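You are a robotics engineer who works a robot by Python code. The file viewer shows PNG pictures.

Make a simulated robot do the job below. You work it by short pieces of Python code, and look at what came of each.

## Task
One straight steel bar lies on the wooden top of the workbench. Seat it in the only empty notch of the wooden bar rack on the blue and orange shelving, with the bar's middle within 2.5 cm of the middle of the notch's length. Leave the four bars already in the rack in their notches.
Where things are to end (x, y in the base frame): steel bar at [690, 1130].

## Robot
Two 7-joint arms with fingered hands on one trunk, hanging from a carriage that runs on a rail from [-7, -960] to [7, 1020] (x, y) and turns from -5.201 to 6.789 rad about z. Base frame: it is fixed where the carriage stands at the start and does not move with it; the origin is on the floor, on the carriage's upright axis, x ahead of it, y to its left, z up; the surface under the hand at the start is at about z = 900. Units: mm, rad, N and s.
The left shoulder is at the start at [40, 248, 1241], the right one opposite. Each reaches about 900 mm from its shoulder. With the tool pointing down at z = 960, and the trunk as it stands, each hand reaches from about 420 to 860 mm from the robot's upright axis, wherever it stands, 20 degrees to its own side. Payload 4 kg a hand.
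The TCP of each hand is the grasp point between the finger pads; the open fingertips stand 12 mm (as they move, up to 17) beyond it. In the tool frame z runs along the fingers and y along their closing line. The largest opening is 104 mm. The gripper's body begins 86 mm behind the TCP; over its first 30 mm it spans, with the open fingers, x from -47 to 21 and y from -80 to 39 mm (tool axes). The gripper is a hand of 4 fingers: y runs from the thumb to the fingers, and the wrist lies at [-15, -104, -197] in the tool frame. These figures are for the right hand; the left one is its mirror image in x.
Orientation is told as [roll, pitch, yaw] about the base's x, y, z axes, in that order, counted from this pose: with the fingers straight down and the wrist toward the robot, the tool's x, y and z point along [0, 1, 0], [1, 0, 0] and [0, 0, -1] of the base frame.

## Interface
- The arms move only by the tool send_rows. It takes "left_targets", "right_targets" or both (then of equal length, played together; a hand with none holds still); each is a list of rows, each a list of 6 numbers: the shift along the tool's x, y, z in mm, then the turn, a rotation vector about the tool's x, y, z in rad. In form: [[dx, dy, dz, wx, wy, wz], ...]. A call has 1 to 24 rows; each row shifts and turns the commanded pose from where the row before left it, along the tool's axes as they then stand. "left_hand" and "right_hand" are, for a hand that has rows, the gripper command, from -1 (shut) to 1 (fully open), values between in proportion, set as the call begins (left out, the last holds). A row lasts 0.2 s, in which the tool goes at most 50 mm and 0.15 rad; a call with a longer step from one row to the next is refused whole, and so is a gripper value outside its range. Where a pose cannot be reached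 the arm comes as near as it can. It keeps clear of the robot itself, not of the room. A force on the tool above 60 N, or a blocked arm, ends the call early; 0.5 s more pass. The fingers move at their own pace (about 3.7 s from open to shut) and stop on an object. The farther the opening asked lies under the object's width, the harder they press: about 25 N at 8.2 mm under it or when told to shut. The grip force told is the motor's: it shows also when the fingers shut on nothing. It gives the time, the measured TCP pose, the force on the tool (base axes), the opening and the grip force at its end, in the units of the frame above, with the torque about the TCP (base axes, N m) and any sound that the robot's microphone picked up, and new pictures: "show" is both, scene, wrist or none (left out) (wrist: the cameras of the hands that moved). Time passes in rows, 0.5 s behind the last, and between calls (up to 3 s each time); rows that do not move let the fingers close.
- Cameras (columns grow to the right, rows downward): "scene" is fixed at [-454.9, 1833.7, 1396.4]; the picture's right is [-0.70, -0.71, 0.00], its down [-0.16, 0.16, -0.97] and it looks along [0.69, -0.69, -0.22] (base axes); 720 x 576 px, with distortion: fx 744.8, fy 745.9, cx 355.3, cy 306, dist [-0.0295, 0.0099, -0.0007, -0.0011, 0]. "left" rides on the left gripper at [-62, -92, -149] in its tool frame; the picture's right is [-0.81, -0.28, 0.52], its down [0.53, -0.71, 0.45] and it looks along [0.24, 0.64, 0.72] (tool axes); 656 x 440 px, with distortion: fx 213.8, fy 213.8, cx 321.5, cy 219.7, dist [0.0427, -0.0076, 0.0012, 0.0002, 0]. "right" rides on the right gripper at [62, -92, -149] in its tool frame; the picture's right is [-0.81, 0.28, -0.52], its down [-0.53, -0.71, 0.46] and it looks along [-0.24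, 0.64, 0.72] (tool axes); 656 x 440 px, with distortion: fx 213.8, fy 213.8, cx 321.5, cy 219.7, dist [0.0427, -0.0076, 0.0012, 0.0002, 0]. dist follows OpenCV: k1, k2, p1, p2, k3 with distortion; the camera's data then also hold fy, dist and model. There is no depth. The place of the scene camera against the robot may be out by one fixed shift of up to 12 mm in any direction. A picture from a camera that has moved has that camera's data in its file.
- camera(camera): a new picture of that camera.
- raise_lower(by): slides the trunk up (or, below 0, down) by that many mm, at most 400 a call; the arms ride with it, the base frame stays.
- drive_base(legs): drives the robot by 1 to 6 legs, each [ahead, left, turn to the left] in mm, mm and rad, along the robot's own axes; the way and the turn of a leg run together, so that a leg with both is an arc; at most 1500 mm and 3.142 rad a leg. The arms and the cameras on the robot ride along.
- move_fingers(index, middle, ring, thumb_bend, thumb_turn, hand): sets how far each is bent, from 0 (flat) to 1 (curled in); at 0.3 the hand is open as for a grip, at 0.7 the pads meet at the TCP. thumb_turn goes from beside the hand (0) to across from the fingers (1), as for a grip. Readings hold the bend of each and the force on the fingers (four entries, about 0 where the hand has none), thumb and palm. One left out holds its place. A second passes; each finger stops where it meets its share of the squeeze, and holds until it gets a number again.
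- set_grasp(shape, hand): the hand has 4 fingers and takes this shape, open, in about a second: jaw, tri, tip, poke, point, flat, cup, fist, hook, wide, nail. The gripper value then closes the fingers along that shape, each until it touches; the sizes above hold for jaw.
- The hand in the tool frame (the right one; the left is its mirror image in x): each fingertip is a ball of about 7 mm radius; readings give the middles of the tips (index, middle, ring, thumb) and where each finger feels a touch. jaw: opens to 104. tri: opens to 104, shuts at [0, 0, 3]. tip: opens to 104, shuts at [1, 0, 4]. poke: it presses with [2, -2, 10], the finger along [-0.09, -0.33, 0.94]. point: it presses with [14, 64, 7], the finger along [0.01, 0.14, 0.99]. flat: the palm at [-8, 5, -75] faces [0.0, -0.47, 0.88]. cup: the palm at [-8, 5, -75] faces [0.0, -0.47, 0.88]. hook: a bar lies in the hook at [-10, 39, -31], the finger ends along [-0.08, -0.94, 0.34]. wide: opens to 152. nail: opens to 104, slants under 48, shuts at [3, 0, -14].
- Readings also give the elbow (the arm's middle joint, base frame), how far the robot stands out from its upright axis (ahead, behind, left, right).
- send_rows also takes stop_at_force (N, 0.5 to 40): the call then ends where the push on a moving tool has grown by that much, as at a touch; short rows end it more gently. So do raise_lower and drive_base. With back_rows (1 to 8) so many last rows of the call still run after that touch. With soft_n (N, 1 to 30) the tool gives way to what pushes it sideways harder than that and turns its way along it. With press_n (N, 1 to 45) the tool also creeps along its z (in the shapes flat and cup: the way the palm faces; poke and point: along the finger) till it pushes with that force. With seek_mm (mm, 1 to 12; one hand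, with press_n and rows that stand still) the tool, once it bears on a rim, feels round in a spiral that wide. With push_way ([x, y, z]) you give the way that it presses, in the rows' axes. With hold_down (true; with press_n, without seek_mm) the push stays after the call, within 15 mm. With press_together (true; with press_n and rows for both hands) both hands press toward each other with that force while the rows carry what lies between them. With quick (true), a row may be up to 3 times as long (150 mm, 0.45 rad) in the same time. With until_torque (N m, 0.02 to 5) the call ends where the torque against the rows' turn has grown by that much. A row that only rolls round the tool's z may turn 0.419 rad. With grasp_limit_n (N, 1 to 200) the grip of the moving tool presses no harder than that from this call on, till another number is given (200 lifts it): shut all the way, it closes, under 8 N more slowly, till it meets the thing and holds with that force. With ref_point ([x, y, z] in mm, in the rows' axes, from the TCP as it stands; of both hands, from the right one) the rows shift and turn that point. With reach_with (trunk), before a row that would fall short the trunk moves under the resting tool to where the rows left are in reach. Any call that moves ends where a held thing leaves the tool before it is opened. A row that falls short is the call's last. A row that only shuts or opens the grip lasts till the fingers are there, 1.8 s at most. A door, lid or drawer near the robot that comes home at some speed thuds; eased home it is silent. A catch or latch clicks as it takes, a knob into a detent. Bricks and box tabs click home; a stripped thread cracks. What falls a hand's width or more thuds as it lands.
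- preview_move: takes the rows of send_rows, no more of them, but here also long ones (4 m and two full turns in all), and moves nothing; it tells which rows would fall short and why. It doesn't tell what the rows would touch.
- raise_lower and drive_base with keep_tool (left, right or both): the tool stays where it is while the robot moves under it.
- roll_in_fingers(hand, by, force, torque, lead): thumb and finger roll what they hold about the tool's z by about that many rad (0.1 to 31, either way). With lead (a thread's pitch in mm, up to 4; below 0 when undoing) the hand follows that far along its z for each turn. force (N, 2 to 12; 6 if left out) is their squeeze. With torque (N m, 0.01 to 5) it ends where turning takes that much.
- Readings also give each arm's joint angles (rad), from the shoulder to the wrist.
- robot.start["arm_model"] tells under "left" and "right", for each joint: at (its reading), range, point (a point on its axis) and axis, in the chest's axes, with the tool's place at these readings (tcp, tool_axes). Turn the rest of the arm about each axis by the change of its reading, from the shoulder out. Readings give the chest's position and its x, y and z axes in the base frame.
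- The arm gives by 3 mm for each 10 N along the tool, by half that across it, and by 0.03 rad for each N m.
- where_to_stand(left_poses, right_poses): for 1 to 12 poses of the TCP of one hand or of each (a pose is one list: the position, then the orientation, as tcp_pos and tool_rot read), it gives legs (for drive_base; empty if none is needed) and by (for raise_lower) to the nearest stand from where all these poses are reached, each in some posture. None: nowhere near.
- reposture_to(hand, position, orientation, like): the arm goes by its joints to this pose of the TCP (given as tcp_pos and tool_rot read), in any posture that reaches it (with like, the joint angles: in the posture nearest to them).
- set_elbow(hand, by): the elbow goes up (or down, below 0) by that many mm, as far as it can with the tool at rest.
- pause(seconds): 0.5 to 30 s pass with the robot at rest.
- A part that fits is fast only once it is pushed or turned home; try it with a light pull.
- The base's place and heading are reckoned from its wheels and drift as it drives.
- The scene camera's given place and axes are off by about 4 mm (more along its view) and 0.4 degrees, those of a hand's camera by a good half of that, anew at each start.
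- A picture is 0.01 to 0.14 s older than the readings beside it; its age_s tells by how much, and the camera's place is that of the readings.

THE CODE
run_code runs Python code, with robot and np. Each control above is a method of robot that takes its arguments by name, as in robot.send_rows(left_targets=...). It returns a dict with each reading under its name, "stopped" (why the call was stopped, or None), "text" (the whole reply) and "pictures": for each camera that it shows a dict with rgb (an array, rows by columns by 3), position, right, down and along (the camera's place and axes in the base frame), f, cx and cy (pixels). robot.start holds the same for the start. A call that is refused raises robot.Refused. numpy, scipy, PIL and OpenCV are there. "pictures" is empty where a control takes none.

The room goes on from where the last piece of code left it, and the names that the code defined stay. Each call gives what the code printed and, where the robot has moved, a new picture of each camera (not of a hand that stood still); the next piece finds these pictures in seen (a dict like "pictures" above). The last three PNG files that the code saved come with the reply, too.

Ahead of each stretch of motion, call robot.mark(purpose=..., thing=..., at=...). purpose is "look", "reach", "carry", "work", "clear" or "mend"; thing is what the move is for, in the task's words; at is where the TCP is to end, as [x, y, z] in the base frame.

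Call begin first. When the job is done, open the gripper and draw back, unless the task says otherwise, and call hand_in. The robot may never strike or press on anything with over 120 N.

Request:
begin()

```text
The code runs in /workdir/runs/start0.
time_s: 0.0
left_tcp_pos: [570.7, 311.7, 1185.9]
left_tool_rot: [-0.001, 0.0, 0.0]
left_ft_force: [0.1, 0.0, 0.0]
left_ft_torque: [-0.05, 0.05, 0.01]
left_grip_width: 103.6
left_grip_force: 0.0
left_shape: jaw
left_bend: [0.3, 0.3, 0.3, 0.3, 0.97]
left_finger forces: [0.0, 0.1, 0.0, 0.0, 0.1, 0.0]
left_fingertips: [[-5.6, 58.0, 2.9], [10.7, 59.0, 4.9], [28.1, 59.6, 0.2], [0.1, -59.3, 2.1]]
left_joint angles: [1.255, 1.016, -0.784, 1.85, 1.117, -1.607, 0.634]
left_elbow: [226.2, 510.8, 1206.5]
right_tcp_pos: [597.3, -219.3, 1099.8]
right_tool_rot: [0.001, 0.0, -0.001]
right_ft_force: [-0.9, 0.4, 0.0]
right_ft_torque: [0.02, 0.03, -0.03]
right_grip_width: 103.5
right_grip_force: 0.0
right_shape: jaw
right_bend: [0.3, 0.3, 0.3, 0.3, 0.97]
right_finger forces: [0.0, 0.0, 0.0, 0.1, 0.1, 0.1]
right_fingertips: [[5.9, 57.9, 2.4], [-11.1, 58.4, 4.0], [-28.4, 58.3, 0.1], [0.1, -58.9, 2.5]]
right_joint angles: [1.269, 0.869, -1.045, 1.85, -2.182, 1.48, -2.293]
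right_elbow: [263.8, -478.9, 1188.0]
trunk travel left (down, up): [-363.0, 400.0]
robot x, y, heading: [-2.4, 0.0, -0.002]
stands out: [673.0, 94.0, 594.0, 559.0]
chest position: [0.7, -0.1, 1239.5]
chest axes: [[1.0, 0.0, 0.0], [0.0, 1.0, 0.0], [0.0, 0.0, 1.0]]
at 0 s; pictures: scene, right, left
```

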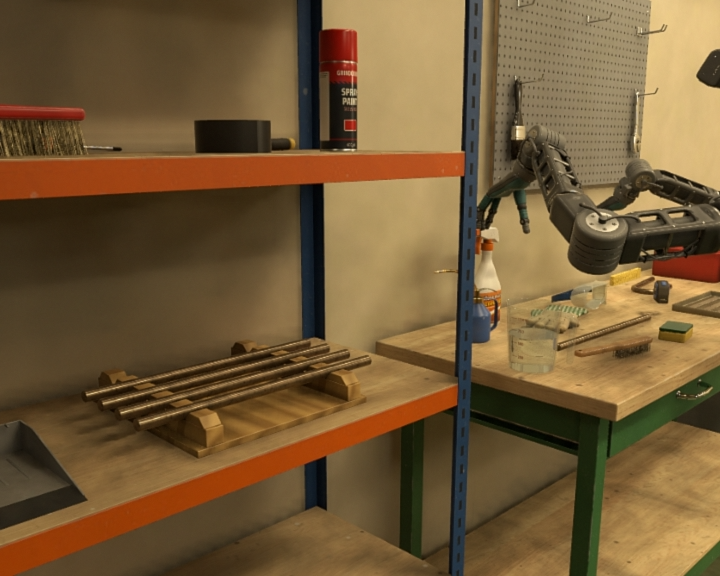

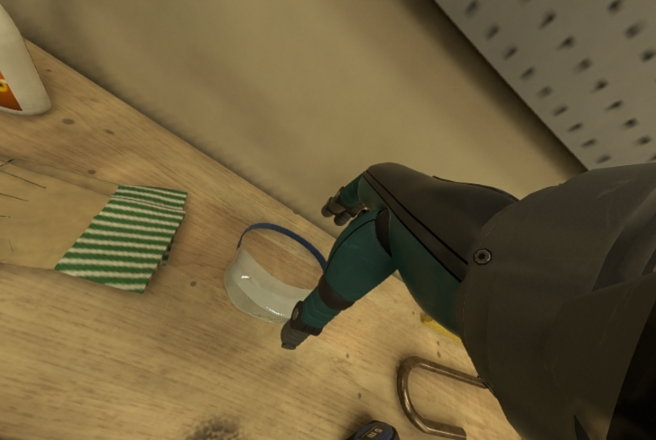

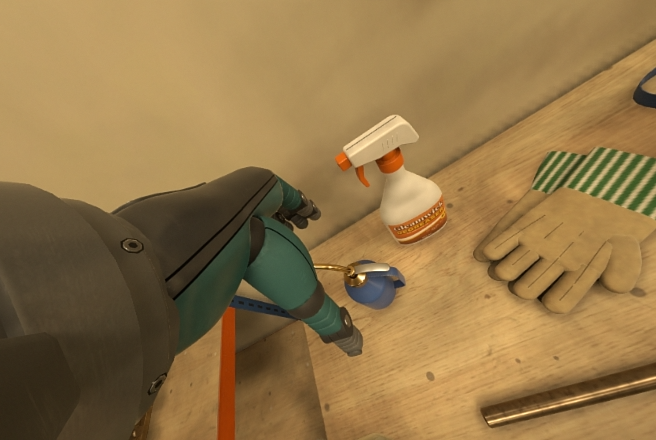

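```python
import cv2, json
from PIL import Image
s=robot.start
print(s.keys())
for k,p in s['pictures'].items():
    print(k,{a:(b if a!='rgb' else b.shape) for a,b in p.items()})
print(s['arm_model'])
def crop(rgb,x0,y0,x1,y1,k,name):
    im=cv2.resize(rgb[y0:y1,x0:x1],None,fx=k,fy=k,interpolation=cv2.INTER_CUBIC)
    Image.fromarray(im).save(name)
sc=s['pictures']['scene']['rgb']
crop(sc,60,310,400,480,4,'a.png')
crop(sc,480,250,720,400,5,'b.png')
```

```text
dict_keys(['stopped', 'text', 'time_s', 'left_tcp_pos', 'left_tool_rot', 'left_ft_force', 'left_ft_torque', 'left_grip_width', 'left_grip_force', 'left_shape', 'left_bend', 'left_finger forces', 'left_fingertips', 'left_joint angles', 'left_elbow', 'right_tcp_pos', 'right_tool_rot', 'right_ft_force', 'right_ft_torque', 'right_grip_width', 'right_grip_force', 'right_shape', 'right_bend', 'right_finger forces', 'right_fingertips', 'right_joint angles', 'right_elbow', 'trunk travel left (down, up)', 'robot x, y, heading', 'stands out', 'chest position', 'chest axes', 'pictures', 'arm_model'])
scene {'position': array([-454.9, 1833.7, 1396.4]), 'right': array([-0.7035, -0.7107,  0.    ]), 'down': array([-0.1594,  0.1578, -0.9745]), 'along': array([ 0.6926, -0.6856, -0.2243]), 'f': 744.8, 'cx': 355.3, 'cy': 306.0, 'fy': 745.9, 'dist': array([-0.0295,  0.0099, -0.0007, -0.0011,  0.    ]), 'model': 'radial', 'age_s': 0.024, 'rgb': (576, 720, 3)}
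right {'position': array([ 504.4, -157.2, 1248.9]), 'right': array([ 0.2754, -0.8103,  0.5172]), 'down': array([-0.7134, -0.5329, -0.455 ]), 'along': array([ 0.6443, -0.2437, -0.7249]), 'f': 213.8, 'cx': 321.5, 'cy': 219.7, 'fy': 213.8, 'dist': array([ 0.0427, -0.0076,  0.0012,  0.0002,  0.    ]), 'model': 'radial', 'age_s': 0.027, 'rgb': (440, 656, 3)}
left {'position': array([ 478.8,  248.9, 1335.8]), 'right': array([-0.2733, -0.8107, -0.5177]), 'down': array([-0.7142,  0.5315, -0.4554]), 'along': array([ 0.6444,  0.2453, -0.7243]), 'f': 213.8, 'cx': 321.5, 'cy': 219.7, 'fy': 213.8, 'dist': array([ 0.0427, -0.0076,  0.0012,  0.0002,  0.    ]), 'model': 'radial', 'age_s': 0.043, 'rgb': (440, 656, 3)}
{'left': {'at': [1.25576, 1.01648, -0.78278, 1.84953, 1.11719, -1.60762, 0.63408], 'range': [[-1.15192, 2.96706], [-0.40143, 2.56563], [-2.56563, 2.56563], [0.03491, 2.51327], [-2.86234, 2.86234], [-2.00713, 2.00713], [-3.00197, 3.00197]], 'point': [[40.0, 176.5, 0.0], [40.0, 248.3, 0.0], [88.7, 331.0, -15.9], [226.7, 512.7, -37.9], [318.1, 468.3, 19.2], [466.7, 327.0, 142.2], [499.8, 327.0, 98.2]], 'axis': [[0.0, -1.0, 0.0], [0.3099, 0.0, 0.9508], [-0.5005, -0.8502, 0.1632], [0.3545, -0.3732, -0.8574], [-0.6216, 0.5909, -0.5142], [-0.4725, -0.8064, -0.3555], [-0.6014, 0.0002, 0.7989]], 'slides': [False, False, False, False, False, False, False], 'tcp': [571.0, 311.9, -55.1], 'tool_axes': [[-0.001, 1.0, -0.001], [1.0, 0.001, -0.0005], [-0.0005, -0.001, -1.0]]}, 'right': {'at': [1.26833, 0.86882, -1.04563, 1.8497, -2.18166, 1.47986, -2.29336], 'range': [[-1.15192, 2.96706], [-0.40143, 2.56563], [-2.56563, 2.56563], [0.03491, 2.51327], [-2.86234, 2.86234], [-2.00713, 2.00713], [-3.00197, 3.00197]], 'point': [[40.0, -176.5, 0.0], [40.0, -248.3, 0.0], [100.0, -322.6, -18.7], [264.0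, -478.8, -53.7], [354.1, -412.6, -20.6], [492.8, -234.0, 56.8], [525.9, -234.0, 12.9]], 'axis': [[0.0, -1.0, 0.0], [-0.2979, 0.0, -0.9546], [0.6164, -0.7635, -0.1924], [-0.1076, -0.3237, 0.94], [0.5802, 0.7473, 0.3238], [-0.5996, 0.661, -0.4512], [0.6017, 0.0005, -0.7987]], 'slides': [False, False, False, False, False, False, False], 'tcp': [597.2, -218.9, -140.5], 'tool_axes': [[-0.0006, 1.0, 0.0002], [1.0, 0.0006, -0.0002], [-0.0002, 0.0002, -1.0]]}}
at 0 s; pictures: a.png, b.png
```

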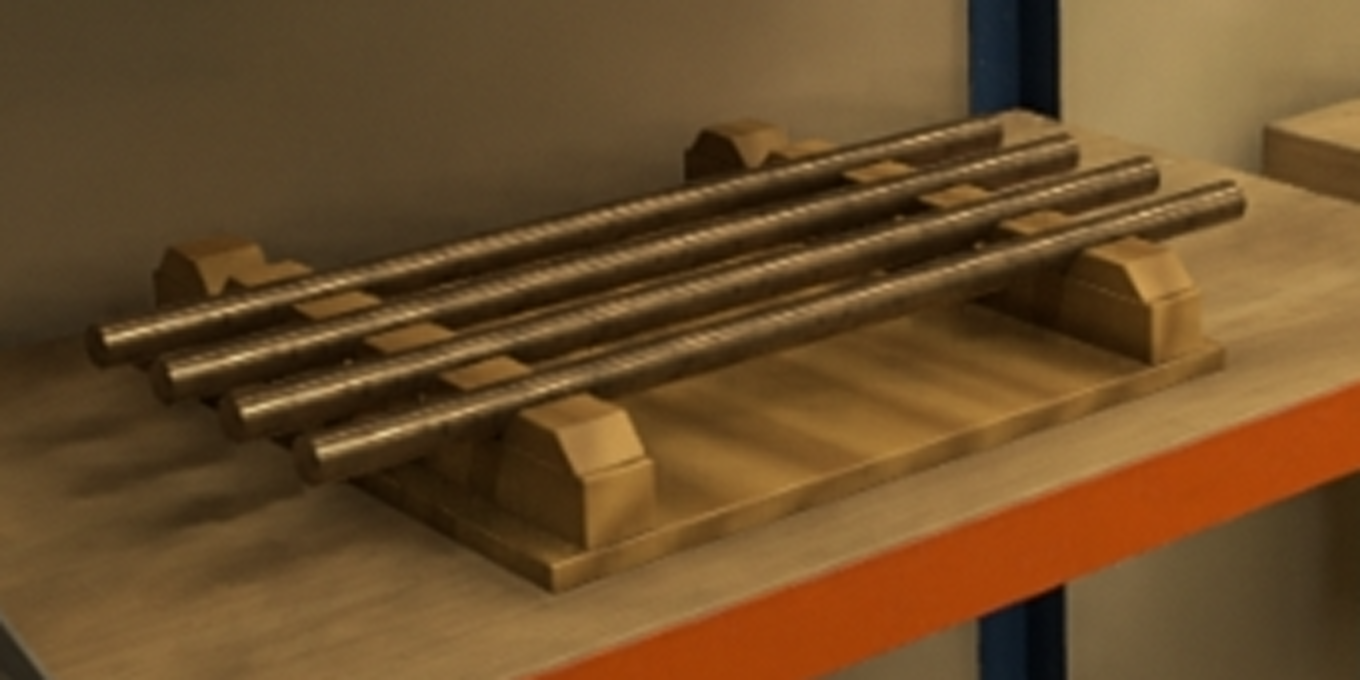

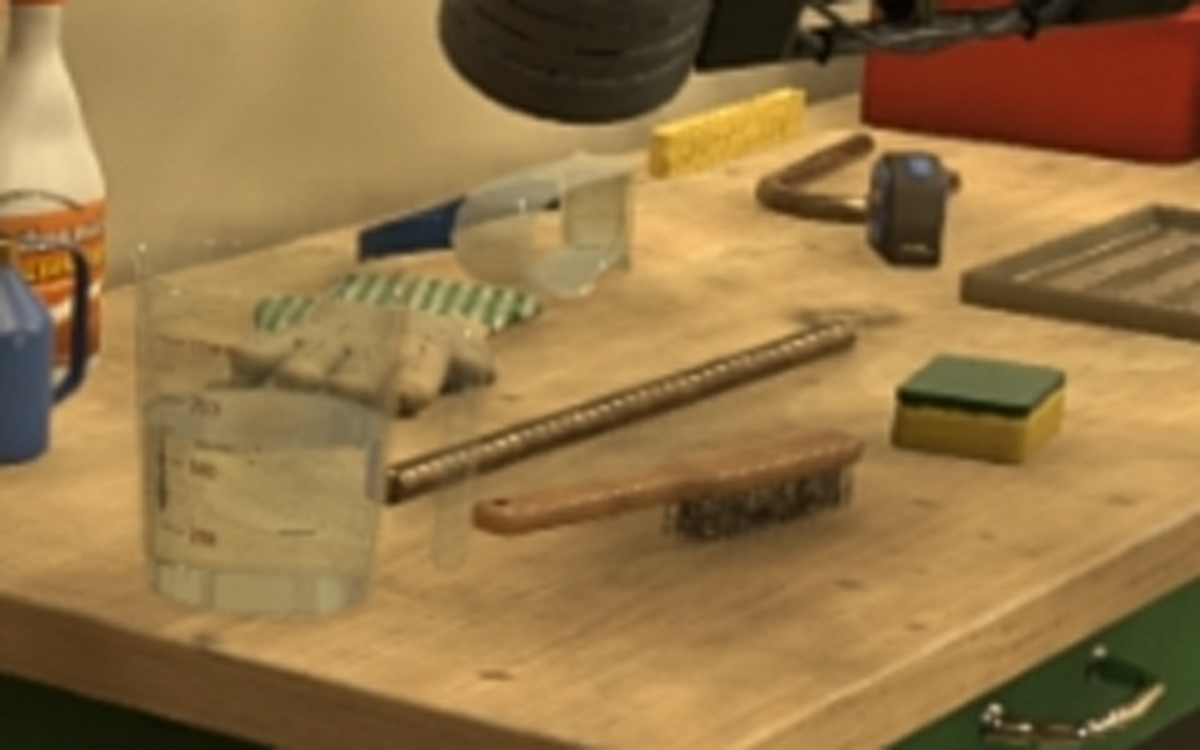

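```python
from scipy.spatial.transform import Rotation as Rot
np.set_printoptions(precision=3,suppress=True,linewidth=150)
def K(p): return np.array([[p['f'],0,p['cx']],[0,p.get('fy',p['f']),p['cy']],[0,0,1.]])
def RC(p): return np.array([p['right'],p['down'],p['along']])
def ray(p,u,v):
    x=cv2.undistortPointsIter(np.array([[[u,v]]],float),K(p),np.array(p['dist'],float),None,None,(3,100,1e-9))[0,0]
    d=RC(p).T@np.array([x[0],x[1],1]); return d/np.linalg.norm(d)
def onpl(p,u,v,val,ax=2):
    d=ray(p,u,v); o=np.array(p['position']); return o+d*(val-o[ax])/d[ax]
def proj(p,P):
    P=np.atleast_2d(P).astype(float); c=(P-p['position'])@RC(p).T
    return cv2.projectPoints(c,np.zeros(3),np.zeros(3),K(p),np.array(p['dist'],float))[0][:,0]
def tri(obs):
    A=np.zeros((3,3));b=np.zeros(3)
    for p,u,v in obs:
        d=ray(p,u,v);M=np.eye(3)-np.outer(d,d);A+=M;b+=M@p['position']
    X=np.linalg.solve(A,b); return X,[proj(p,X)[0]-[u,v] for p,u,v in obs]
S0=s['pictures']['scene'];L0=s['pictures']['left'];R0=s['pictures']['right']
def ca(u,v,x0=60,y0=310,k=4): return (x0+(u+.5)/k-.5,y0+(v+.5)/k-.5)
def cb(u,v): return ca(u,v,480,250,5)
print('bar ends scene',onpl(S0,*cb(392,485),908),onpl(S0,*cb(850,335),908))
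print('bar left cam',onpl(L0,484,417,908),onpl(L0,655,376,908))
print(tri([(S0,*cb(392,485)),(L0,484,417)]))
for z in (900,920,940,960,980,1000):
    print(z,[onpl(S0,*ca(*q),z) for q in [(97,345),(995,130),(310,461),(1238,198)]])
crop(L0['rgb'],400,300,656,440,5,'a.png')
```

```text
bar ends scene [410.531 300.982 908.   ] [ 386.761 -145.42   908.   ]
bar left cam [426.456 284.344 908.   ] [420.118 110.604 908.   ]
(array([423.41 , 283.531, 901.846]), [array([-1.136, -0.021]), array([2.454, 2.106])])
900 [array([ 894.717, 1243.789,  900.   ]), array([878.313, 676.046, 900.   ]), array([ 686.055, 1243.816,  900.   ]), array([674.306, 671.741, 900.   ])]
920 [array([ 840.341, 1267.557,  920.   ]), array([824.598, 722.688, 920.   ]), array([ 640.086, 1267.582,  920.   ]), array([628.81 , 718.556, 920.   ])]
940 [array([ 785.964, 1291.324,  940.   ]), array([770.883, 769.33 , 940.   ]), array([ 594.117, 1291.349,  940.   ]), array([583.314, 765.372, 940.   ])]
960 [array([ 731.588, 1315.092,  960.   ]), array([717.168, 815.972, 960.   ]), array([ 548.148, 1315.115,  960.   ]), array([537.819, 812.187, 960.   ])]
980 [array([ 677.212, 1338.859,  980.   ]), array([663.452, 862.614, 980.   ]), array([ 502.178, 1338.882,  980.   ]), array([492.323, 859.003, 980.   ])]
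1000 [array([ 622.836, 1362.627, 1000.   ]), array([ 609.737,  909.256, 1000.   ]), array([ 456.209, 1362.648, 1000.   ]), array([ 446.827,  905.818, 1000.   ])]
at 0 s; pictures: a.png
```

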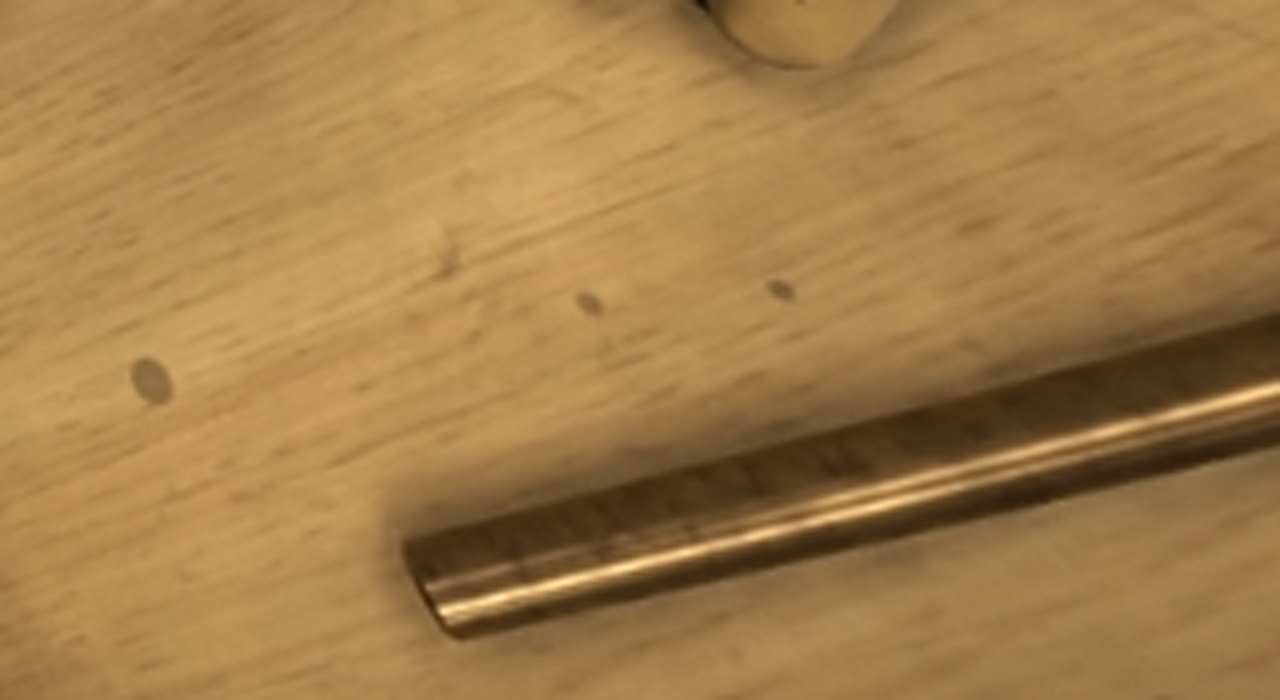

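```python
def avg(cam,n=6):
    ps=[robot.camera(camera=cam)['pictures'][cam] for _ in range(n)]
    p=dict(ps[-1]); p['rgb']=np.mean([q['rgb'] for q in ps],0).round().astype(np.uint8); return p
S0=avg('scene')
def crop(rgb,x0,y0,x1,y1,k,name,g=0.7):
    im=cv2.resize(rgb[y0:y1,x0:x1],None,fx=k,fy=k,interpolation=cv2.INTER_CUBIC)
    im=(255*(im/255.)**g).astype(np.uint8)
    Image.fromarray(im).save(name)
crop(S0['rgb'],0,0,720,576,2,'a.png')
crop(S0['rgb'],70,355,240,465,8,'b.png')
crop(S0['rgb'],215,320,385,430,8,'c.png')
```

```text
at 0 s; pictures: a.png, b.png, c.png
```

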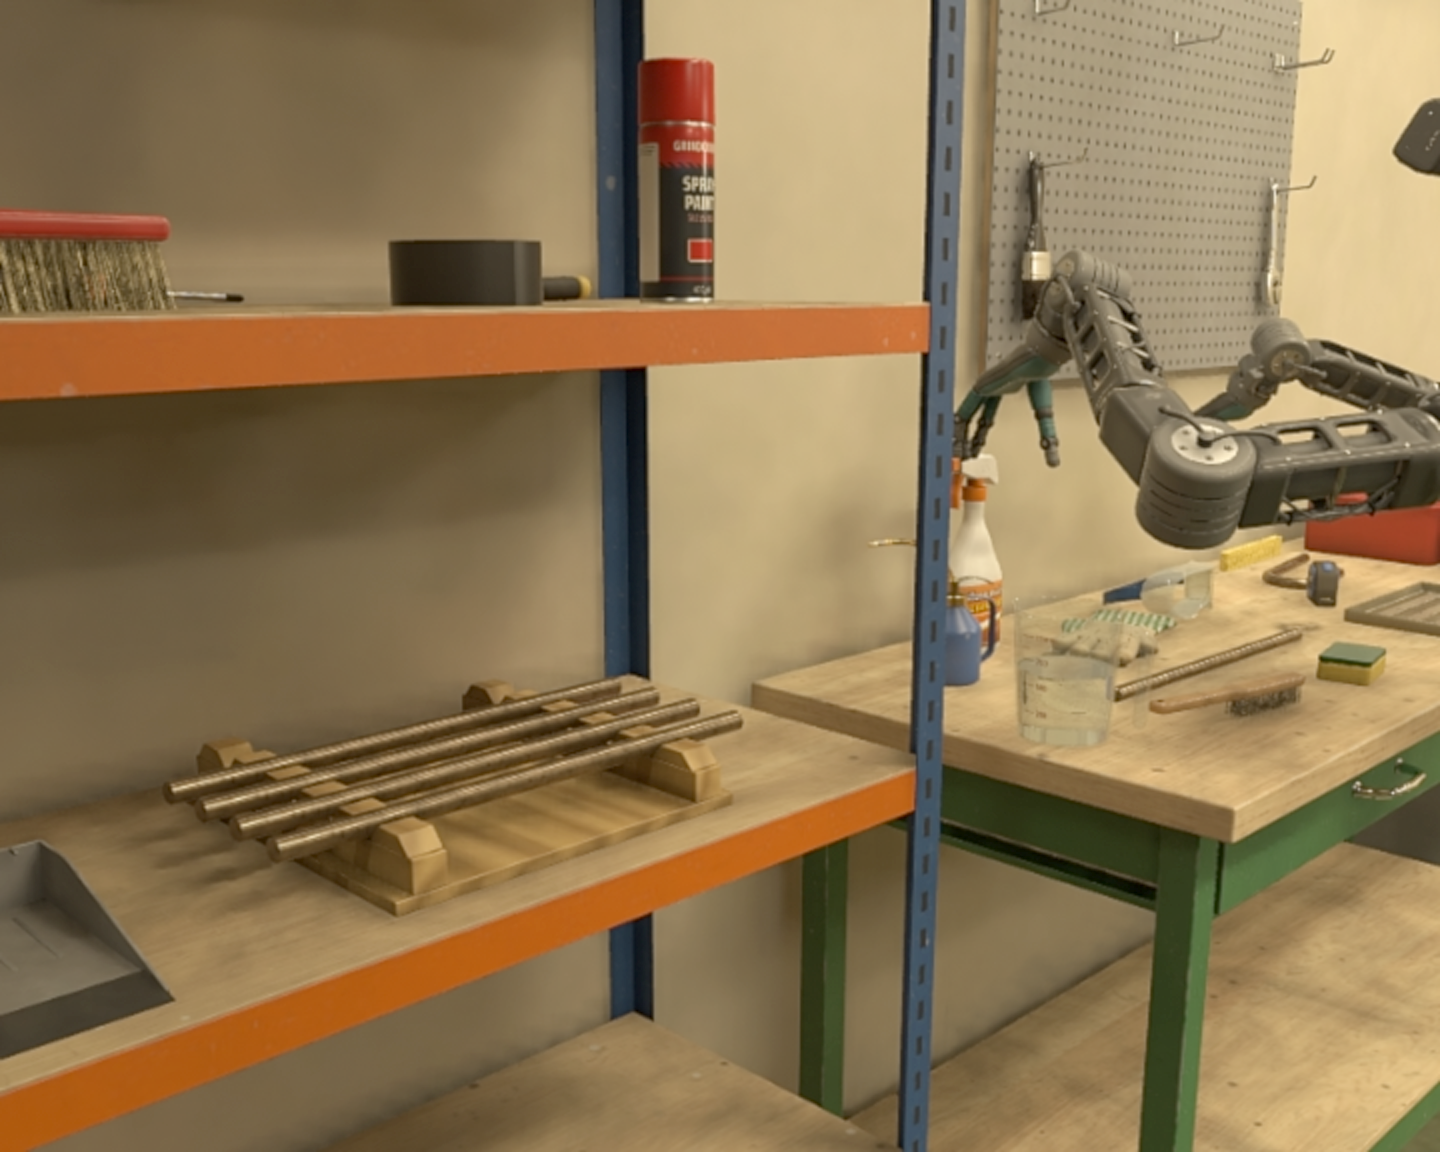

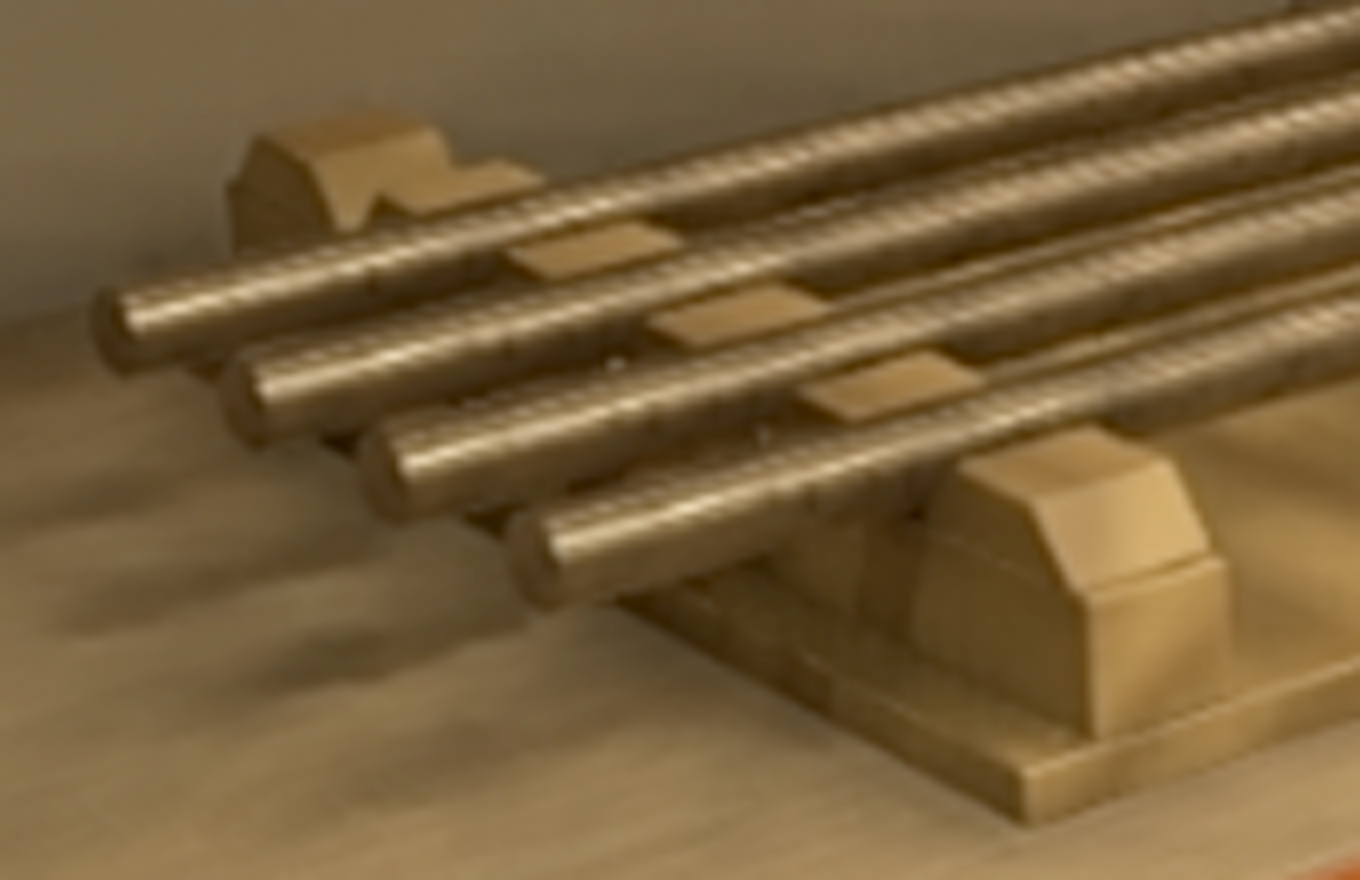

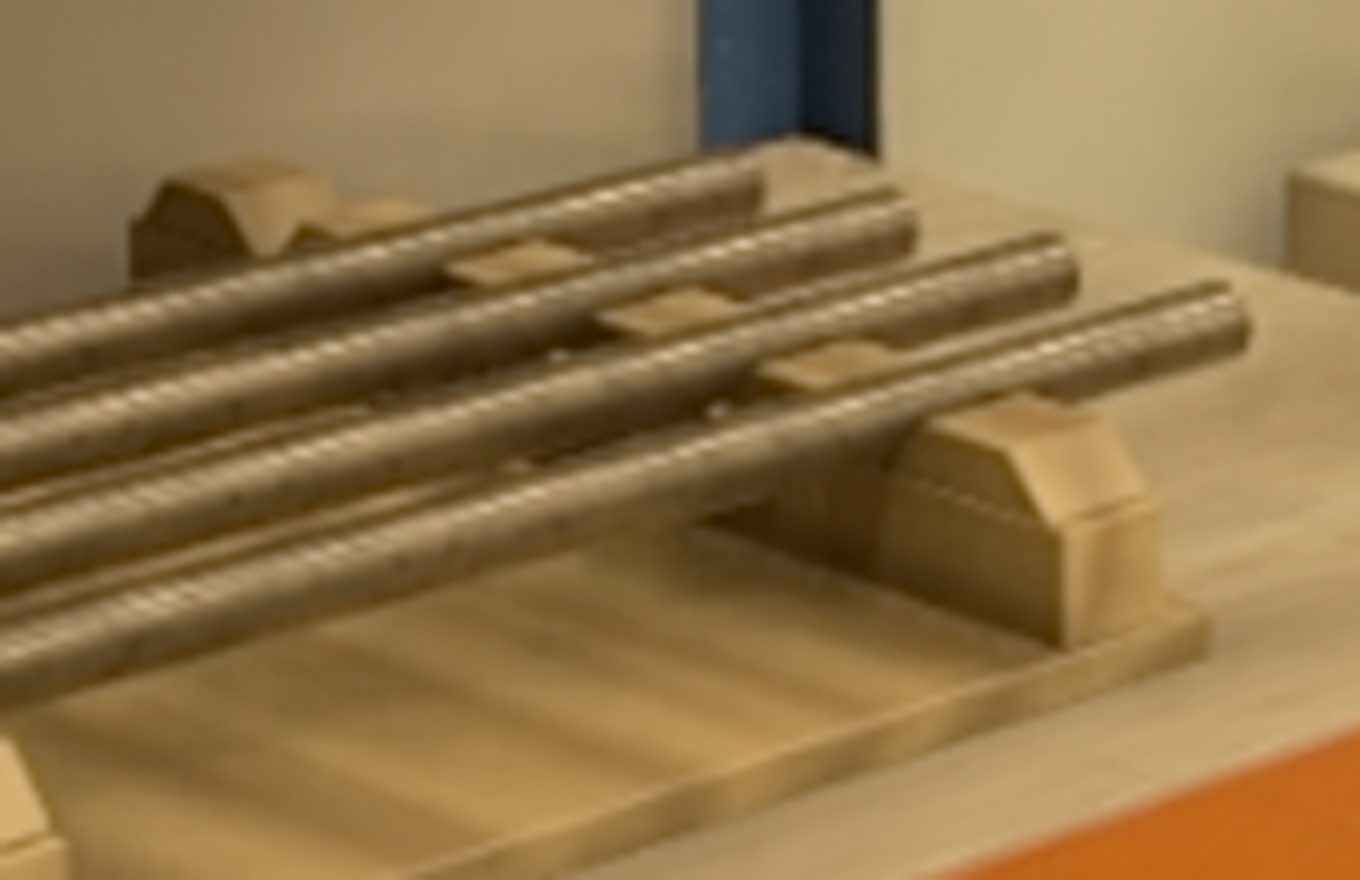

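```python
fb=lambda u,v: ca(u,v,70,355,8); fc=lambda u,v: ca(u,v,215,320,8); fa=lambda u,v: ca(u,v,0,0,2)
near=[[(955,468),(1085,425),(1170,455),(1035,500)],[(800,392),(925,350),(985,380),(852,422)],[(648,320),(778,283),(830,310),(695,348)],[(505,255),(635,220),(685,242),(552,280)],[(378,192),(505,158),(545,178),(420,213)],[(255,135),(380,105),(438,127),(305,160)]]
far=[[(925,425),(1025,395),(1105,420),(1005,450)],[(755,370),(855,340),(910,360),(810,392)],[(597,317),(695,288),(748,308),(645,337)],[(440,268),(538,240),(592,260),(490,287)],[(300,222),(400,197),(440,212),(345,238)],[(168,177),(265,155),(325,172),(222,197)]]
for z in (995,1000):
  print('z',z)
  for i in range(6):
    zz=z+(4 if i in(0,5) else 0)
    a=np.array([onpl(S0,*fb(*q),zz) for q in near[i]]);b=np.array([onpl(S0,*fc(*q),zz) for q in far[i]])
    print(i,a.mean(0),np.ptp(a,axis=0)[:2],b.mean(0),np.ptp(b,axis=0)[:2])
  for qa,qb in zip([(540,560),(388,472),(250,398),(118,330)],[(1228,318),(1058,267),(895,220),(745,180)]):
    a=onpl(S0,*fb(*qa),z);b=onpl(S0,*fc(*qb),z);print(' bar',a,b,np.linalg.norm(a-b),(a+b)/2)
# board
P=onpl(S0,*fb(1035,500),1000); print(P)
for q in [(1090,598),(1090,738)]: print(onpl(S0,*fb(*q),P[1],1))
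for z in (935,940,945):
    print(z,'board corner',onpl(S0,*fb(1028,825),z),'shelf edge',onpl(S0,*fa(0,1092),z),onpl(S0,*fa(912,770),z),'back corner',onpl(S0,*fa(630,674),z))
```

```text
z 995
0 [ 435.882 1268.478  999.   ] [25.852 31.926] [428.643 992.506 999.   ] [24.733 29.81 ]
1 [ 502.06  1263.668  995.   ] [24.521 31.379] [495.77  984.746 995.   ] [21.55  32.877]
2 [ 558.209 1263.703  995.   ] [22.257 31.728] [551.865 984.103 995.   ] [21.229 33.167]
3 [ 614.308 1263.895  995.   ] [21.958 31.396] [607.78  984.826 995.   ] [22.437 32.701]
4 [ 671.327 1263.065  995.   ] [21.081 30.925] [663.174 984.659 995.   ] [19.183 31.578]
5 [ 711.31  1269.115  999.   ] [24.457 31.392] [703.627 992.342 999.   ] [23.953 31.58 ]
 bar [ 468.83  1356.184  995.   ] [458.757 896.336 995.   ] 459.9587941857885 [ 463.794 1126.26   995.   ]
 bar [ 527.569 1354.866  995.   ] [515.562 895.575 995.   ] 459.4472489402783 [ 521.566 1125.221  995.   ]
 bar [ 582.04  1355.088  995.   ] [571.984 895.939 995.   ] 459.25975440662756 [ 577.012 1125.514  995.   ]
 bar [ 636.223 1356.058  995.   ] [624.47  898.265 995.   ] 457.9440655505834 [ 630.346 1127.162  995.   ]
z 1000
0 [ 424.674 1275.59  1004.   ] [25.526 31.524] [ 417.526 1003.09  1004.   ] [24.422 29.435]
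1 [ 490.139 1270.768 1000.   ] [24.216 30.988] [ 483.928  995.32  1000.   ] [21.281 32.467]
2 [ 545.589 1270.803 1000.   ] [21.98  31.333] [ 539.325  994.686 1000.   ] [20.965 32.754]
3 [ 600.99  1270.992 1000.   ] [21.684 31.005] [ 594.543  995.4   1000.   ] [22.158 32.294]
4 [ 657.298 1270.173 1000.   ] [20.819 30.54 ] [ 649.246  995.235 1000.   ] [18.944 31.185]
5 [ 696.637 1276.218 1004.   ] [24.149 30.997] [ 689.05  1002.928 1004.   ] [23.652 31.182]
 bar [ 457.324 1362.132 1000.   ] [ 447.376  908.012 1000.   ] 454.22936227017067 [ 452.35  1135.072 1000.   ]
 bar [ 515.331 1360.83  1000.   ] [ 503.474  907.261 1000.   ] 453.7241890381822 [ 509.402 1134.046 1000.   ]
 bar [ 569.123 1361.05  1000.   ] [ 559.193  907.62  1000.   ] 453.539030011926 [ 564.158 1134.335 1000.   ]
 bar [ 622.632 1362.008 1000.   ] [ 611.025  909.917 1000.   ] 452.23972990595746 [ 616.828 1135.963 1000.   ]
[ 420.818 1284.    1000.   ]
[ 404.399 1284.     985.968]
[ 406.69 1284.    958.36]
935 board corner [ 427.444 1284.904  935.   ] shelf edge [ 381.276 1583.842  935.   ] [363.65  755.518 935.   ] back corner [808.729 716.487 935.   ]
940 board corner [ 417.883 1290.851  940.   ] shelf edge [ 372.215 1586.55   940.   ] [354.78  767.202 940.   ] back corner [795.036 728.593 940.   ]
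945 board corner [ 408.321 1296.799  945.   ] shelf edge [ 363.154 1589.257  945.   ] [345.91  778.886 945.   ] back corner [781.343 740.7   945.   ]
at 0 s; pictures: none, as the robot has not moved
```

```python
for nm,q,x in [('beam bot L',(0,400),372),('beam bot R',(925,351),358),('beam top L',(0,320),372),('beam top R',(925,306),358),('post L',(914,770),358),('post R',(941,770),356)]:
    print(nm,onpl(S0,*fa(*q),x,0))
for nm,q in [('bench corner',(1232,808)),('bench back',(752,682)),('bench front',(1440,690)),('beaker',(1063,732)),('oilcan',(960,678)),('spray',(978,648)),('brush a',(1152,716)),('brush b',(1300,700)),('sponge',(1352,675)),('tape',(1322,603)),('tray',(1346,620))]:
    print(nm,onpl(S0,*fa(*q),900))
P=onpl(S0,*fa(1063,732),900);print('beaker top',onpl(S0,*fa(1067,603),P[0],0))
P=onpl(S0,*fa(978,648),900);print('spray top',onpl(S0,*fa(980,455),P[0],0))
print('left cam: oil',onpl(L0,372,290,905),'spray',onpl(L0,418,228,900),'bench edge',onpl(L0,329,438,900),onpl(L0,305,335,900), 'back edge',onpl(L0,450,165,900),onpl(L0,650,43,900))
print('right cam back edge',onpl(R0,30,41,900),onpl(R0,300,214,900))
print(tri([(L0,596,147),(R0,143,293)]),tri([(L0,551,151),(R0,118,185)]))
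r=robot.preview_move(left_targets=[[54-311.7,418-570.7,170,0,0,0],[0,0,104,0,0,0]])
print(r)
print(robot.where_to_stand(left_poses=[[418,54,912,0,0,-0.04],[418,54,1100,0,0,-0.04]]))
print(robot.where_to_stand(left_poses=[[690,1130,994,0,0,-0.02],[690,1130,1050,0,0,-0.02],[260,1130,1060,0,0,-0.02]]))
```

```text
beam bot L [ 372.    1545.305 1329.732]
beam bot R [ 358.     763.304 1326.516]
beam top L [ 372.    1541.127 1371.257]
beam top R [ 358.     765.242 1365.461]
post L [358.    759.869 937.434]
post R [356.    719.854 928.195]
bench corner [142.152 546.502 900.   ]
bench back [770.586 549.471 900.   ]
bench front [152.466 -18.622 900.   ]
beaker [386.9  453.61 900.  ]
oilcan [600.212 351.747 900.   ]
spray [673.175 210.657 900.   ]
brush a [347.754 328.976 900.   ]
brush b [255.499 145.037 900.   ]
sponge [257.651 -11.157 900.   ]
tape [ 462.749 -395.666  900.   ]
tray [ 389.098 -308.301  900.   ]
beaker top [ 386.9    460.158 1046.738]
spray top [ 673.175  224.001 1161.403]
left cam: oil [629.338 347.968 905.   ] spray [700.324 205.408 900.   ] bench edge [454.087 520.297 900.   ] [612.881 526.185 900.   ] back edge [794.339  73.591 900.   ] [ 793.49  -276.141  900.   ]
right cam back edge [793.618 257.619 900.   ] [ 794.391 -224.736  900.   ]
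(array([606.749, -77.364, 919.28 ]), [array([56.466, 17.442]), array([ 20.249, -46.844])]) (array([653.753,  -1.264, 959.974]), [array([10.989,  9.341]), array([ 10.686, -12.909])])
{'stopped': None, 'text': 'every row is in reach\nleft fingertips at the last pose, as now bent (base frame): [[476.0, 48.0, 909.0], [477.0, 65.0, 908.0], [478.0, 82.0, 912.0], [359.0, 54.0, 910.0]]', 'every row is in reach': '', 'left fingertips at the last pose, as now bent (base frame)': [[476.0, 48.0, 909.0], [477.0, 65.0, 908.0], [478.0, 82.0, 912.0], [359.0, 54.0, 910.0]], 'pictures': {}}
{'stopped': None, 'text': 'legs: []\nby: 0.0', 'legs': [], 'by': 0.0, 'pictures': {}}
{'stopped': None, 'text': 'legs: [[4.8, 670.1, 0.0], [0.0, 0.0, -0.262]]\nby: -100.0', 'legs': [[4.8, 670.1, 0.0], [0.0, 0.0, -0.262]], 'by': -100.0, 'pictures': {}}
at 0 s; pictures: scene
```

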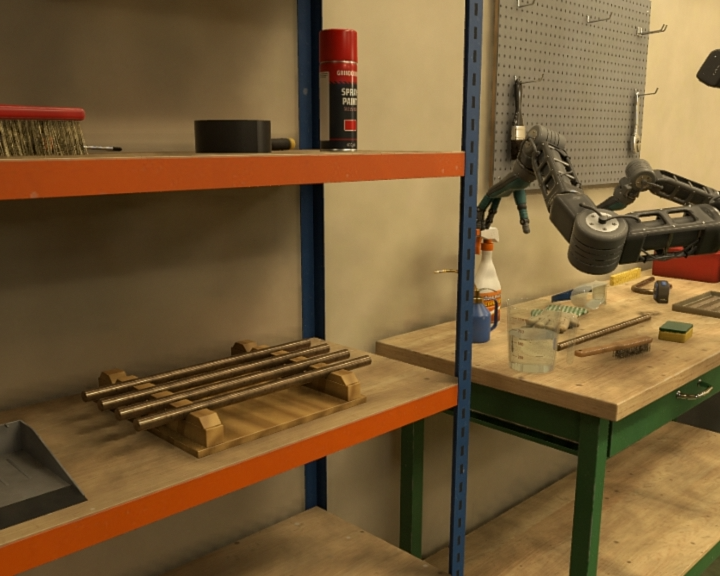

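```python
AM=s['arm_model']
B0=np.array([[0,1,0],[1,0,0],[0,0,-1.]]).T
def Rtool(rpy): return Rot.from_euler('xyz',rpy).as_matrix()@B0
def fk(h,q):
    m=AM[h];R=np.eye(3);t=np.zeros(3);pts=[];axs=[]
    for i in range(7):
        p=np.array(m['point'][i]);a=np.array(m['axis'][i]);a/=np.linalg.norm(a)
        pts.append(R@p+t);axs.append(R@a)
        Ri=Rot.from_rotvec(a*(q[i]-m['at'][i])).as_matrix()
        t=t+R@(p-Ri@p);R=R@Ri
    return R@np.array(m['tcp'])+t,R@np.array(m['tool_axes']).T,np.array(pts),np.array(axs)
def ik(h,q,P,Rd,n=60):
    q=np.array(q,float);rg=np.array(AM[h]['range'])
    for _ in range(n):
        p,R,pts,axs=fk(h,q)
        e=np.r_[(P-p)/300,Rot.from_matrix(Rd@R.T).as_rotvec()]
        J=np.vstack([np.cross(axs,p-pts).T/300,axs.T])
        dq=J.T@np.linalg.solve(J@J.T+1e-4*np.eye(6),e)
        dq*=min(1,0.06/(np.abs(dq).max()+1e-9)); q=np.clip(q+dq,rg[:,0],rg[:,1])
    p,R,pts,axs=fk(h,q)
    return q,np.linalg.norm(P-p),pts
ch=np.array([0,0,1240.])
q=AM['left']['at']
for P in [(418,54,1020),(418,54,912),(418,54,1000),(330,200,1090),(260,300,1090),(260,400,1090),(400,300,1070),(690,250,1050),(690,250,994)]:
    q,e,pts=ik('left',q,np.array(P)-ch,Rtool([0,0,0]));print(P,q,round(e,1),pts[3]+ch,pts[5]+ch)
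q=AM['right']['at']
for P in [(500,-300,1110),(400,-380,1110),(250,-420,1110)]:
    q,e,pts=ik('right',q,np.array(P)-ch,Rtool([0,0,0]));print(P,q,round(e,1),pts[3]+ch,pts[5]+ch)
def relrow(p0,R0_,p1,R1): return list(map(float,np.r_[R0_.T@(np.array(p1)-p0),Rot.from_matrix(R0_.T@R1).as_rotvec()]))
def prev(h,st,wps):
    p=np.array(st[h+'_tcp_pos']);R=Rtool(st[h+'_tool_rot']);rows=[]
    for w in wps:
        R1=Rtool(w[3:6]) if len(w)>3 else R
        rows.append(relrow(p,R,w[:3],R1));p=np.array(w[:3],float);R=R1
    return robot.preview_move(**{h+'_targets':rows})['text']
for w in [(260,54,1090),(260,200,1090),(260,300,1090),(260,400,1090)]:
    print(w,prev('left',s,[(418,54,1020),(418,54,912),(418,54,1000),w,(690,250,1050),(690,250,994)]))
print(prev('right',s,[(250,-420,1110)]))
```

```text
(418, 54, 1020) [ 1.063  0.59  -1.197  2.318  0.626 -1.852  1.393] 0.0 [ 294.98   404.981 1111.013] [ 313.606   68.998 1217.255]
(418, 54, 912) [ 0.917  0.637 -1.378  2.235  0.383 -1.646  1.434] 0.0 [ 264.969  416.83  1075.111] [ 313.606   68.997 1109.255]
(418, 54, 1000) [ 1.034  0.603 -1.233  2.311  0.579 -1.815  1.399] 0.0 [ 289.012  408.353 1103.7  ] [ 313.606   68.998 1197.255]
(330, 200, 1090) [ 0.994  1.326 -0.761  2.513  1.116 -1.646  1.318] 92.2 [ 135.247  557.944 1204.66 ] [ 302.479  260.913 1295.91 ]
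(260, 300, 1090) [ 1.425  2.566 -1.063  2.513  1.717 -0.925  0.513] 214.4 [-212.483  447.591 1292.316] [ 133.879  472.178 1355.18 ]
(260, 400, 1090) [ 1.398  2.535 -1.246  2.513  1.68  -0.903  0.258] 95.3 [-204.517  457.209 1292.63 ] [ 146.941  485.718 1306.323]
(400, 300, 1070) [ 1.13   1.62  -1.029  2.513  1.136 -1.228  0.994] 4.3 [  56.146  573.634 1249.919] [ 298.157  317.431 1267.576]
(690, 250, 1050) [ 1.279  0.741 -1.12   1.456  0.938 -1.267  0.656] 0.0 [ 291.066  446.763 1178.525] [ 585.616  265.007 1247.263]
(690, 250, 994) [ 1.199  0.742 -1.151  1.445  0.886 -1.173  0.685] 0.0 [ 285.033  446.801 1157.796] [ 585.616  265.006 1191.263]
(500, -300, 1110) [ 1.173  1.287 -0.935  2.18  -1.999  1.406 -2.302] 0.0 [ 152.761 -552.793 1212.451] [ 395.552 -314.998 1307.282]
(400, -380, 1110) [ 1.138  1.849 -0.952  2.404 -1.735  1.094 -2.458] 0.0 [ -11.52  -567.116 1283.498] [ 295.555 -394.995 1307.285]
(250, -420, 1110) [ 1.412  2.566 -1.19   2.513 -1.339  0.947 -2.992] 66.2 [-211.454 -448.983 1291.835] [ 138.218 -484.212 1323.055]
(260, 54, 1090) left hand would fall short: row 4, 5 (row 4: joint 4, 6 at its end (1 is at the shoulder); short by 96.0 mm and 0.0 rad; another posture of the arm reaches the last pose; with reach_with the robot looks for a place from which the rows are in reach)
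left fingertips at the last pose, as now bent (base frame): [[748.0, 244.0, 991.0], [749.0, 261.0, 990.0], [750.0, 278.0, 994.0], [631.0, 250.0, 992.0]]
(260, 200, 1090) left hand would fall short: row 4, 5 (row 4: joint 4 at its end (1 is at the shoulder); short by 168.0 mm and 0.0 rad; another posture of the arm reaches the last pose; with reach_with the robot looks for a place from which the rows are in reach)
left fingertips at the last pose, as now bent (base frame): [[748.0, 244.0, 991.0], [749.0, 261.0, 990.0], [750.0, 278.0, 994.0], [631.0, 250.0, 992.0]]
(260, 300, 1090) left hand would fall short: row 4, 5 (row 4: joint 4 at its end (1 is at the shoulder); short by 236.0 mm and 0.0 rad; another posture of the arm reaches the last pose; with reach_with the robot looks for a place from which the rows are in reach)
left fingertips at the last pose, as now bent (base frame): [[748.0, 244.0, 991.0], [749.0, 261.0, 990.0], [750.0, 278.0, 994.0], [631.0, 250.0, 992.0]]
(260, 400, 1090) left hand would fall short: row 4, 5 (row 4: joint 4 at its end (1 is at the shoulder); short by 314.0 mm and 0.0 rad; another posture of the arm reaches the last pose; with reach_with the robot looks for a place from which the rows are in reach)
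left fingertips at the last pose, as now bent (base frame): [[748.0, 244.0, 991.0], [749.0, 261.0, 990.0], [750.0, 278.0, 994.0], [631.0, 250.0, 992.0]]
right hand would fall short: row 1 (row 1: joint 4 at its end (1 is at the shoulder); short by 146.0 mm and 0.0 rad; the last pose is in reach with the trunk moved by -100.0 mm; with reach_with the robot looks for a place from which the rows are in reach)
right fingertips at the last pose, as now bent (base frame): [[308.0, -414.0, 1108.0], [309.0, -431.0, 1107.0], [309.0, -448.0, 1111.0], [191.0, -420.0, 1109.0]]
at 0 s; pictures: scene
```

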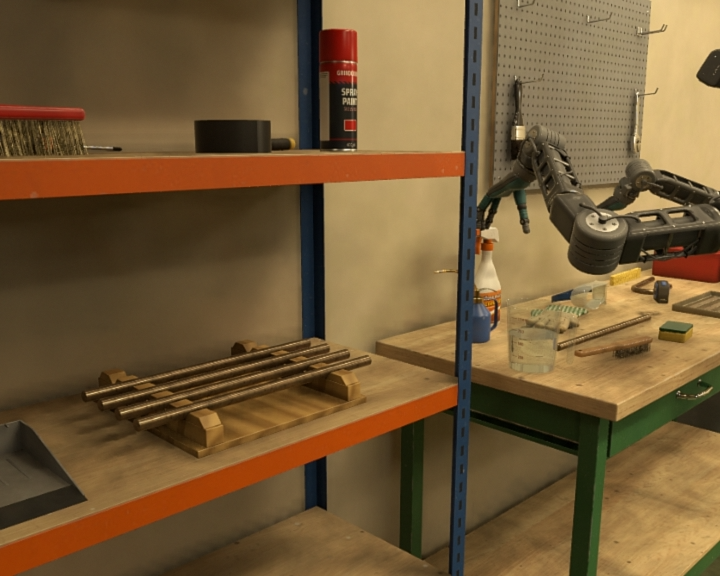

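```python
print('wrist top',onpl(S0,*fa(1078,250),467,0), proj(S0,[466.7,327,1382])*2, 'elbow',proj(S0,s['left_elbow'])*2, 'thumb',proj(S0,[511.4,311.8,1183.8])*2)
for dz in (0,80,120):
    ch=np.array([0,0,1240.+dz]);q=AM['left']['at'];print('dz',dz)
    W=[(418,54,1020),(418,54,912),(418,54,1000),(440,200,1100),(420,400,1100),(340,520,1100),(255,590,1090),(400,540,1040),(690,380,1035),(690,380,994)]
    P0=np.array([571,312,1186+dz])
    for P in W:
        for t in np.linspace(.1,1,10): q,e,pts=ik('left',q,P0+(np.array(P)-P0)*t-ch,Rtool([0,0,0]),10)
        P0=np.array(P);print(P,q,round(e,1),(pts[3]+ch).round(),(pts[5]+ch).round())
    print(prev('left',s,[(a,b,c-dz) for a,b,c in W]))
```

```text
wrist top [ 467.     345.571 1418.355] [[1084.933  282.834]] elbow [[1191.755  473.587]] thumb [[1049.772  453.804]]
dz 0
(418, 54, 1020) [ 1.063  0.59  -1.196  2.318  0.626 -1.852  1.392] 0.0 [ 295.  405. 1111.] [ 314.   69. 1217.]
(418, 54, 912) [ 0.917  0.637 -1.378  2.235  0.383 -1.646  1.434] 0.0 [ 265.  417. 1075.] [ 314.   69. 1109.]
(418, 54, 1000) [ 1.034  0.603 -1.232  2.311  0.579 -1.815  1.399] 0.0 [ 289.  408. 1104.] [ 314.   69. 1197.]
(440, 200, 1100) [ 1.091  1.063 -0.87   2.401  1.001 -1.676  1.122] 0.0 [ 207.  520. 1175.] [ 336.  215. 1297.]
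(420, 400, 1100) [ 0.957  1.85  -0.843  2.321  1.411 -1.013  0.638] 0.0 [  -3.  567. 1295.] [ 316.  415. 1297.]
(340, 520, 1100) [ 1.111  2.241 -1.134  2.237  1.798 -0.805  0.057] 0.0 [-115.  520. 1331.] [ 236.  535. 1297.]
(255, 590, 1090) [ 1.281  2.446 -1.344  2.15   1.996 -0.866 -0.369] 0.0 [-178.  479. 1312.] [ 151.  605. 1287.]
(400, 540, 1040) [ 1.042  2.008 -1.206  2.068  1.626 -0.721  0.128] 0.0 [ -51.  554. 1306.] [ 296.  555. 1237.]
(690, 380, 1035) [ 1.214  0.918 -1.049  1.357  1.073 -1.144  0.391] 0.0 [ 250.  490. 1178.] [ 586.  395. 1232.]
(690, 380, 994) [ 1.153  0.915 -1.068  1.347  1.049 -1.068  0.405] 0.0 [ 247.  489. 1165.] [ 586.  395. 1191.]
every row is in reach
left fingertips at the last pose, as now bent (base frame): [[748.0, 374.0, 991.0], [749.0, 391.0, 990.0], [750.0, 408.0, 994.0], [631.0, 380.0, 992.0]]
dz 80
(418, 54, 1020) [ 0.899  0.619 -1.286  2.267  0.414 -1.718  1.383] 0.0 [ 266.  412. 1152.] [ 314.   69. 1217.]
(418, 54, 912) [ 0.772  0.626 -1.429  2.105  0.208 -1.5    1.439] 0.0 [ 239.  414. 1122.] [ 314.   69. 1109.]
(418, 54, 1000) [ 0.874  0.625 -1.317  2.245  0.372 -1.677  1.392] 0.0 [ 260.  414. 1146.] [ 314.   69. 1197.]
(440, 200, 1100) [ 0.954  1.116 -1.011  2.417  0.794 -1.51   1.17 ] 0.0 [ 185.  528. 1237.] [ 336.  215. 1297.]
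(420, 400, 1100) [ 0.857  1.832 -1.008  2.335  1.165 -0.836  0.76 ] 0.0 [   6.  568. 1371.] [ 316.  415. 1297.]
(340, 520, 1100) [ 0.911  2.217 -1.25   2.25   1.661 -0.516  0.116] 0.0 [ -90.  525. 1433.] [ 236.  535. 1297.]
(255, 590, 1090) [ 1.148  2.402 -1.525  2.156  1.99  -0.589 -0.453] 0.0 [-159.  490. 1411.] [ 151.  605. 1287.]
(400, 540, 1040) [ 0.859  1.948 -1.276  2.037  1.482 -0.487  0.222] 0.0 [ -24.  561. 1387.] [ 296.  555. 1237.]
(690, 380, 1035) [ 1.108  0.905 -1.1    1.321  1.03  -0.99   0.417] 0.0 [ 245.  487. 1233.] [ 586.  395. 1232.]
(690, 380, 994) [ 1.056  0.883 -1.119  1.278  1.005 -0.913  0.423] 0.0 [ 245.  481. 1220.] [ 586.  395. 1191.]
every row is in reach
left fingertips at the last pose, as now bent (base frame): [[748.0, 374.0, 911.0], [749.0, 391.0, 910.0], [750.0, 408.0, 914.0], [631.0, 380.0, 912.0]]
dz 120
(418, 54, 1020) [ 0.823  0.624 -1.321  2.219  0.319 -1.643  1.382] 0.0 [ 251.  414. 1175.] [ 314.   69. 1217.]
(418, 54, 912) [ 0.706  0.61  -1.444  2.02   0.134 -1.422  1.446] 0.0 [ 227.  409. 1147.] [ 314.   69. 1109.]
(418, 54, 1000) [ 0.799  0.627 -1.348  2.189  0.281 -1.602  1.392] 0.0 [ 246.  414. 1169.] [ 314.   69. 1197.]
(440, 200, 1100) [ 0.888  1.123 -1.078  2.398  0.683 -1.435  1.195] 0.0 [ 177.  529. 1267.] [ 336.  215. 1297.]
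(420, 400, 1100) [ 0.798  1.797 -1.075  2.317  1.02  -0.768  0.839] 0.0 [  17.  571. 1403.] [ 316.  415. 1297.]
(340, 520, 1100) [ 0.741  2.182 -1.254  2.233  1.548 -0.352  0.216] 0.0 [ -62.  531. 1486.] [ 236.  535. 1297.]
(255, 590, 1090) [ 1.075  2.347 -1.604  2.136  2.006 -0.45  -0.502] 0.0 [-141.  501. 1457.] [ 151.  605. 1287.]
(400, 540, 1040) [ 0.718  1.9   -1.258  2.     1.374 -0.375  0.318] 0.0 [  -3.  565. 1424.] [ 296.  555. 1237.]
(690, 380, 1035) [ 1.037  0.877 -1.084  1.28   0.992 -0.926  0.413] 0.0 [ 244.  480. 1256.] [ 586.  395. 1232.]
(690, 380, 994) [ 0.99   0.844 -1.102  1.219  0.97  -0.848  0.411] 0.0 [ 245.  472. 1242.] [ 586.  395. 1191.]
every row is in reach
left fingertips at the last pose, as now bent (base frame): [[748.0, 374.0, 871.0], [749.0, 391.0, 870.0], [750.0, 408.0, 874.0], [631.0, 380.0, 872.0]]
at 0 s; pictures: scene
```

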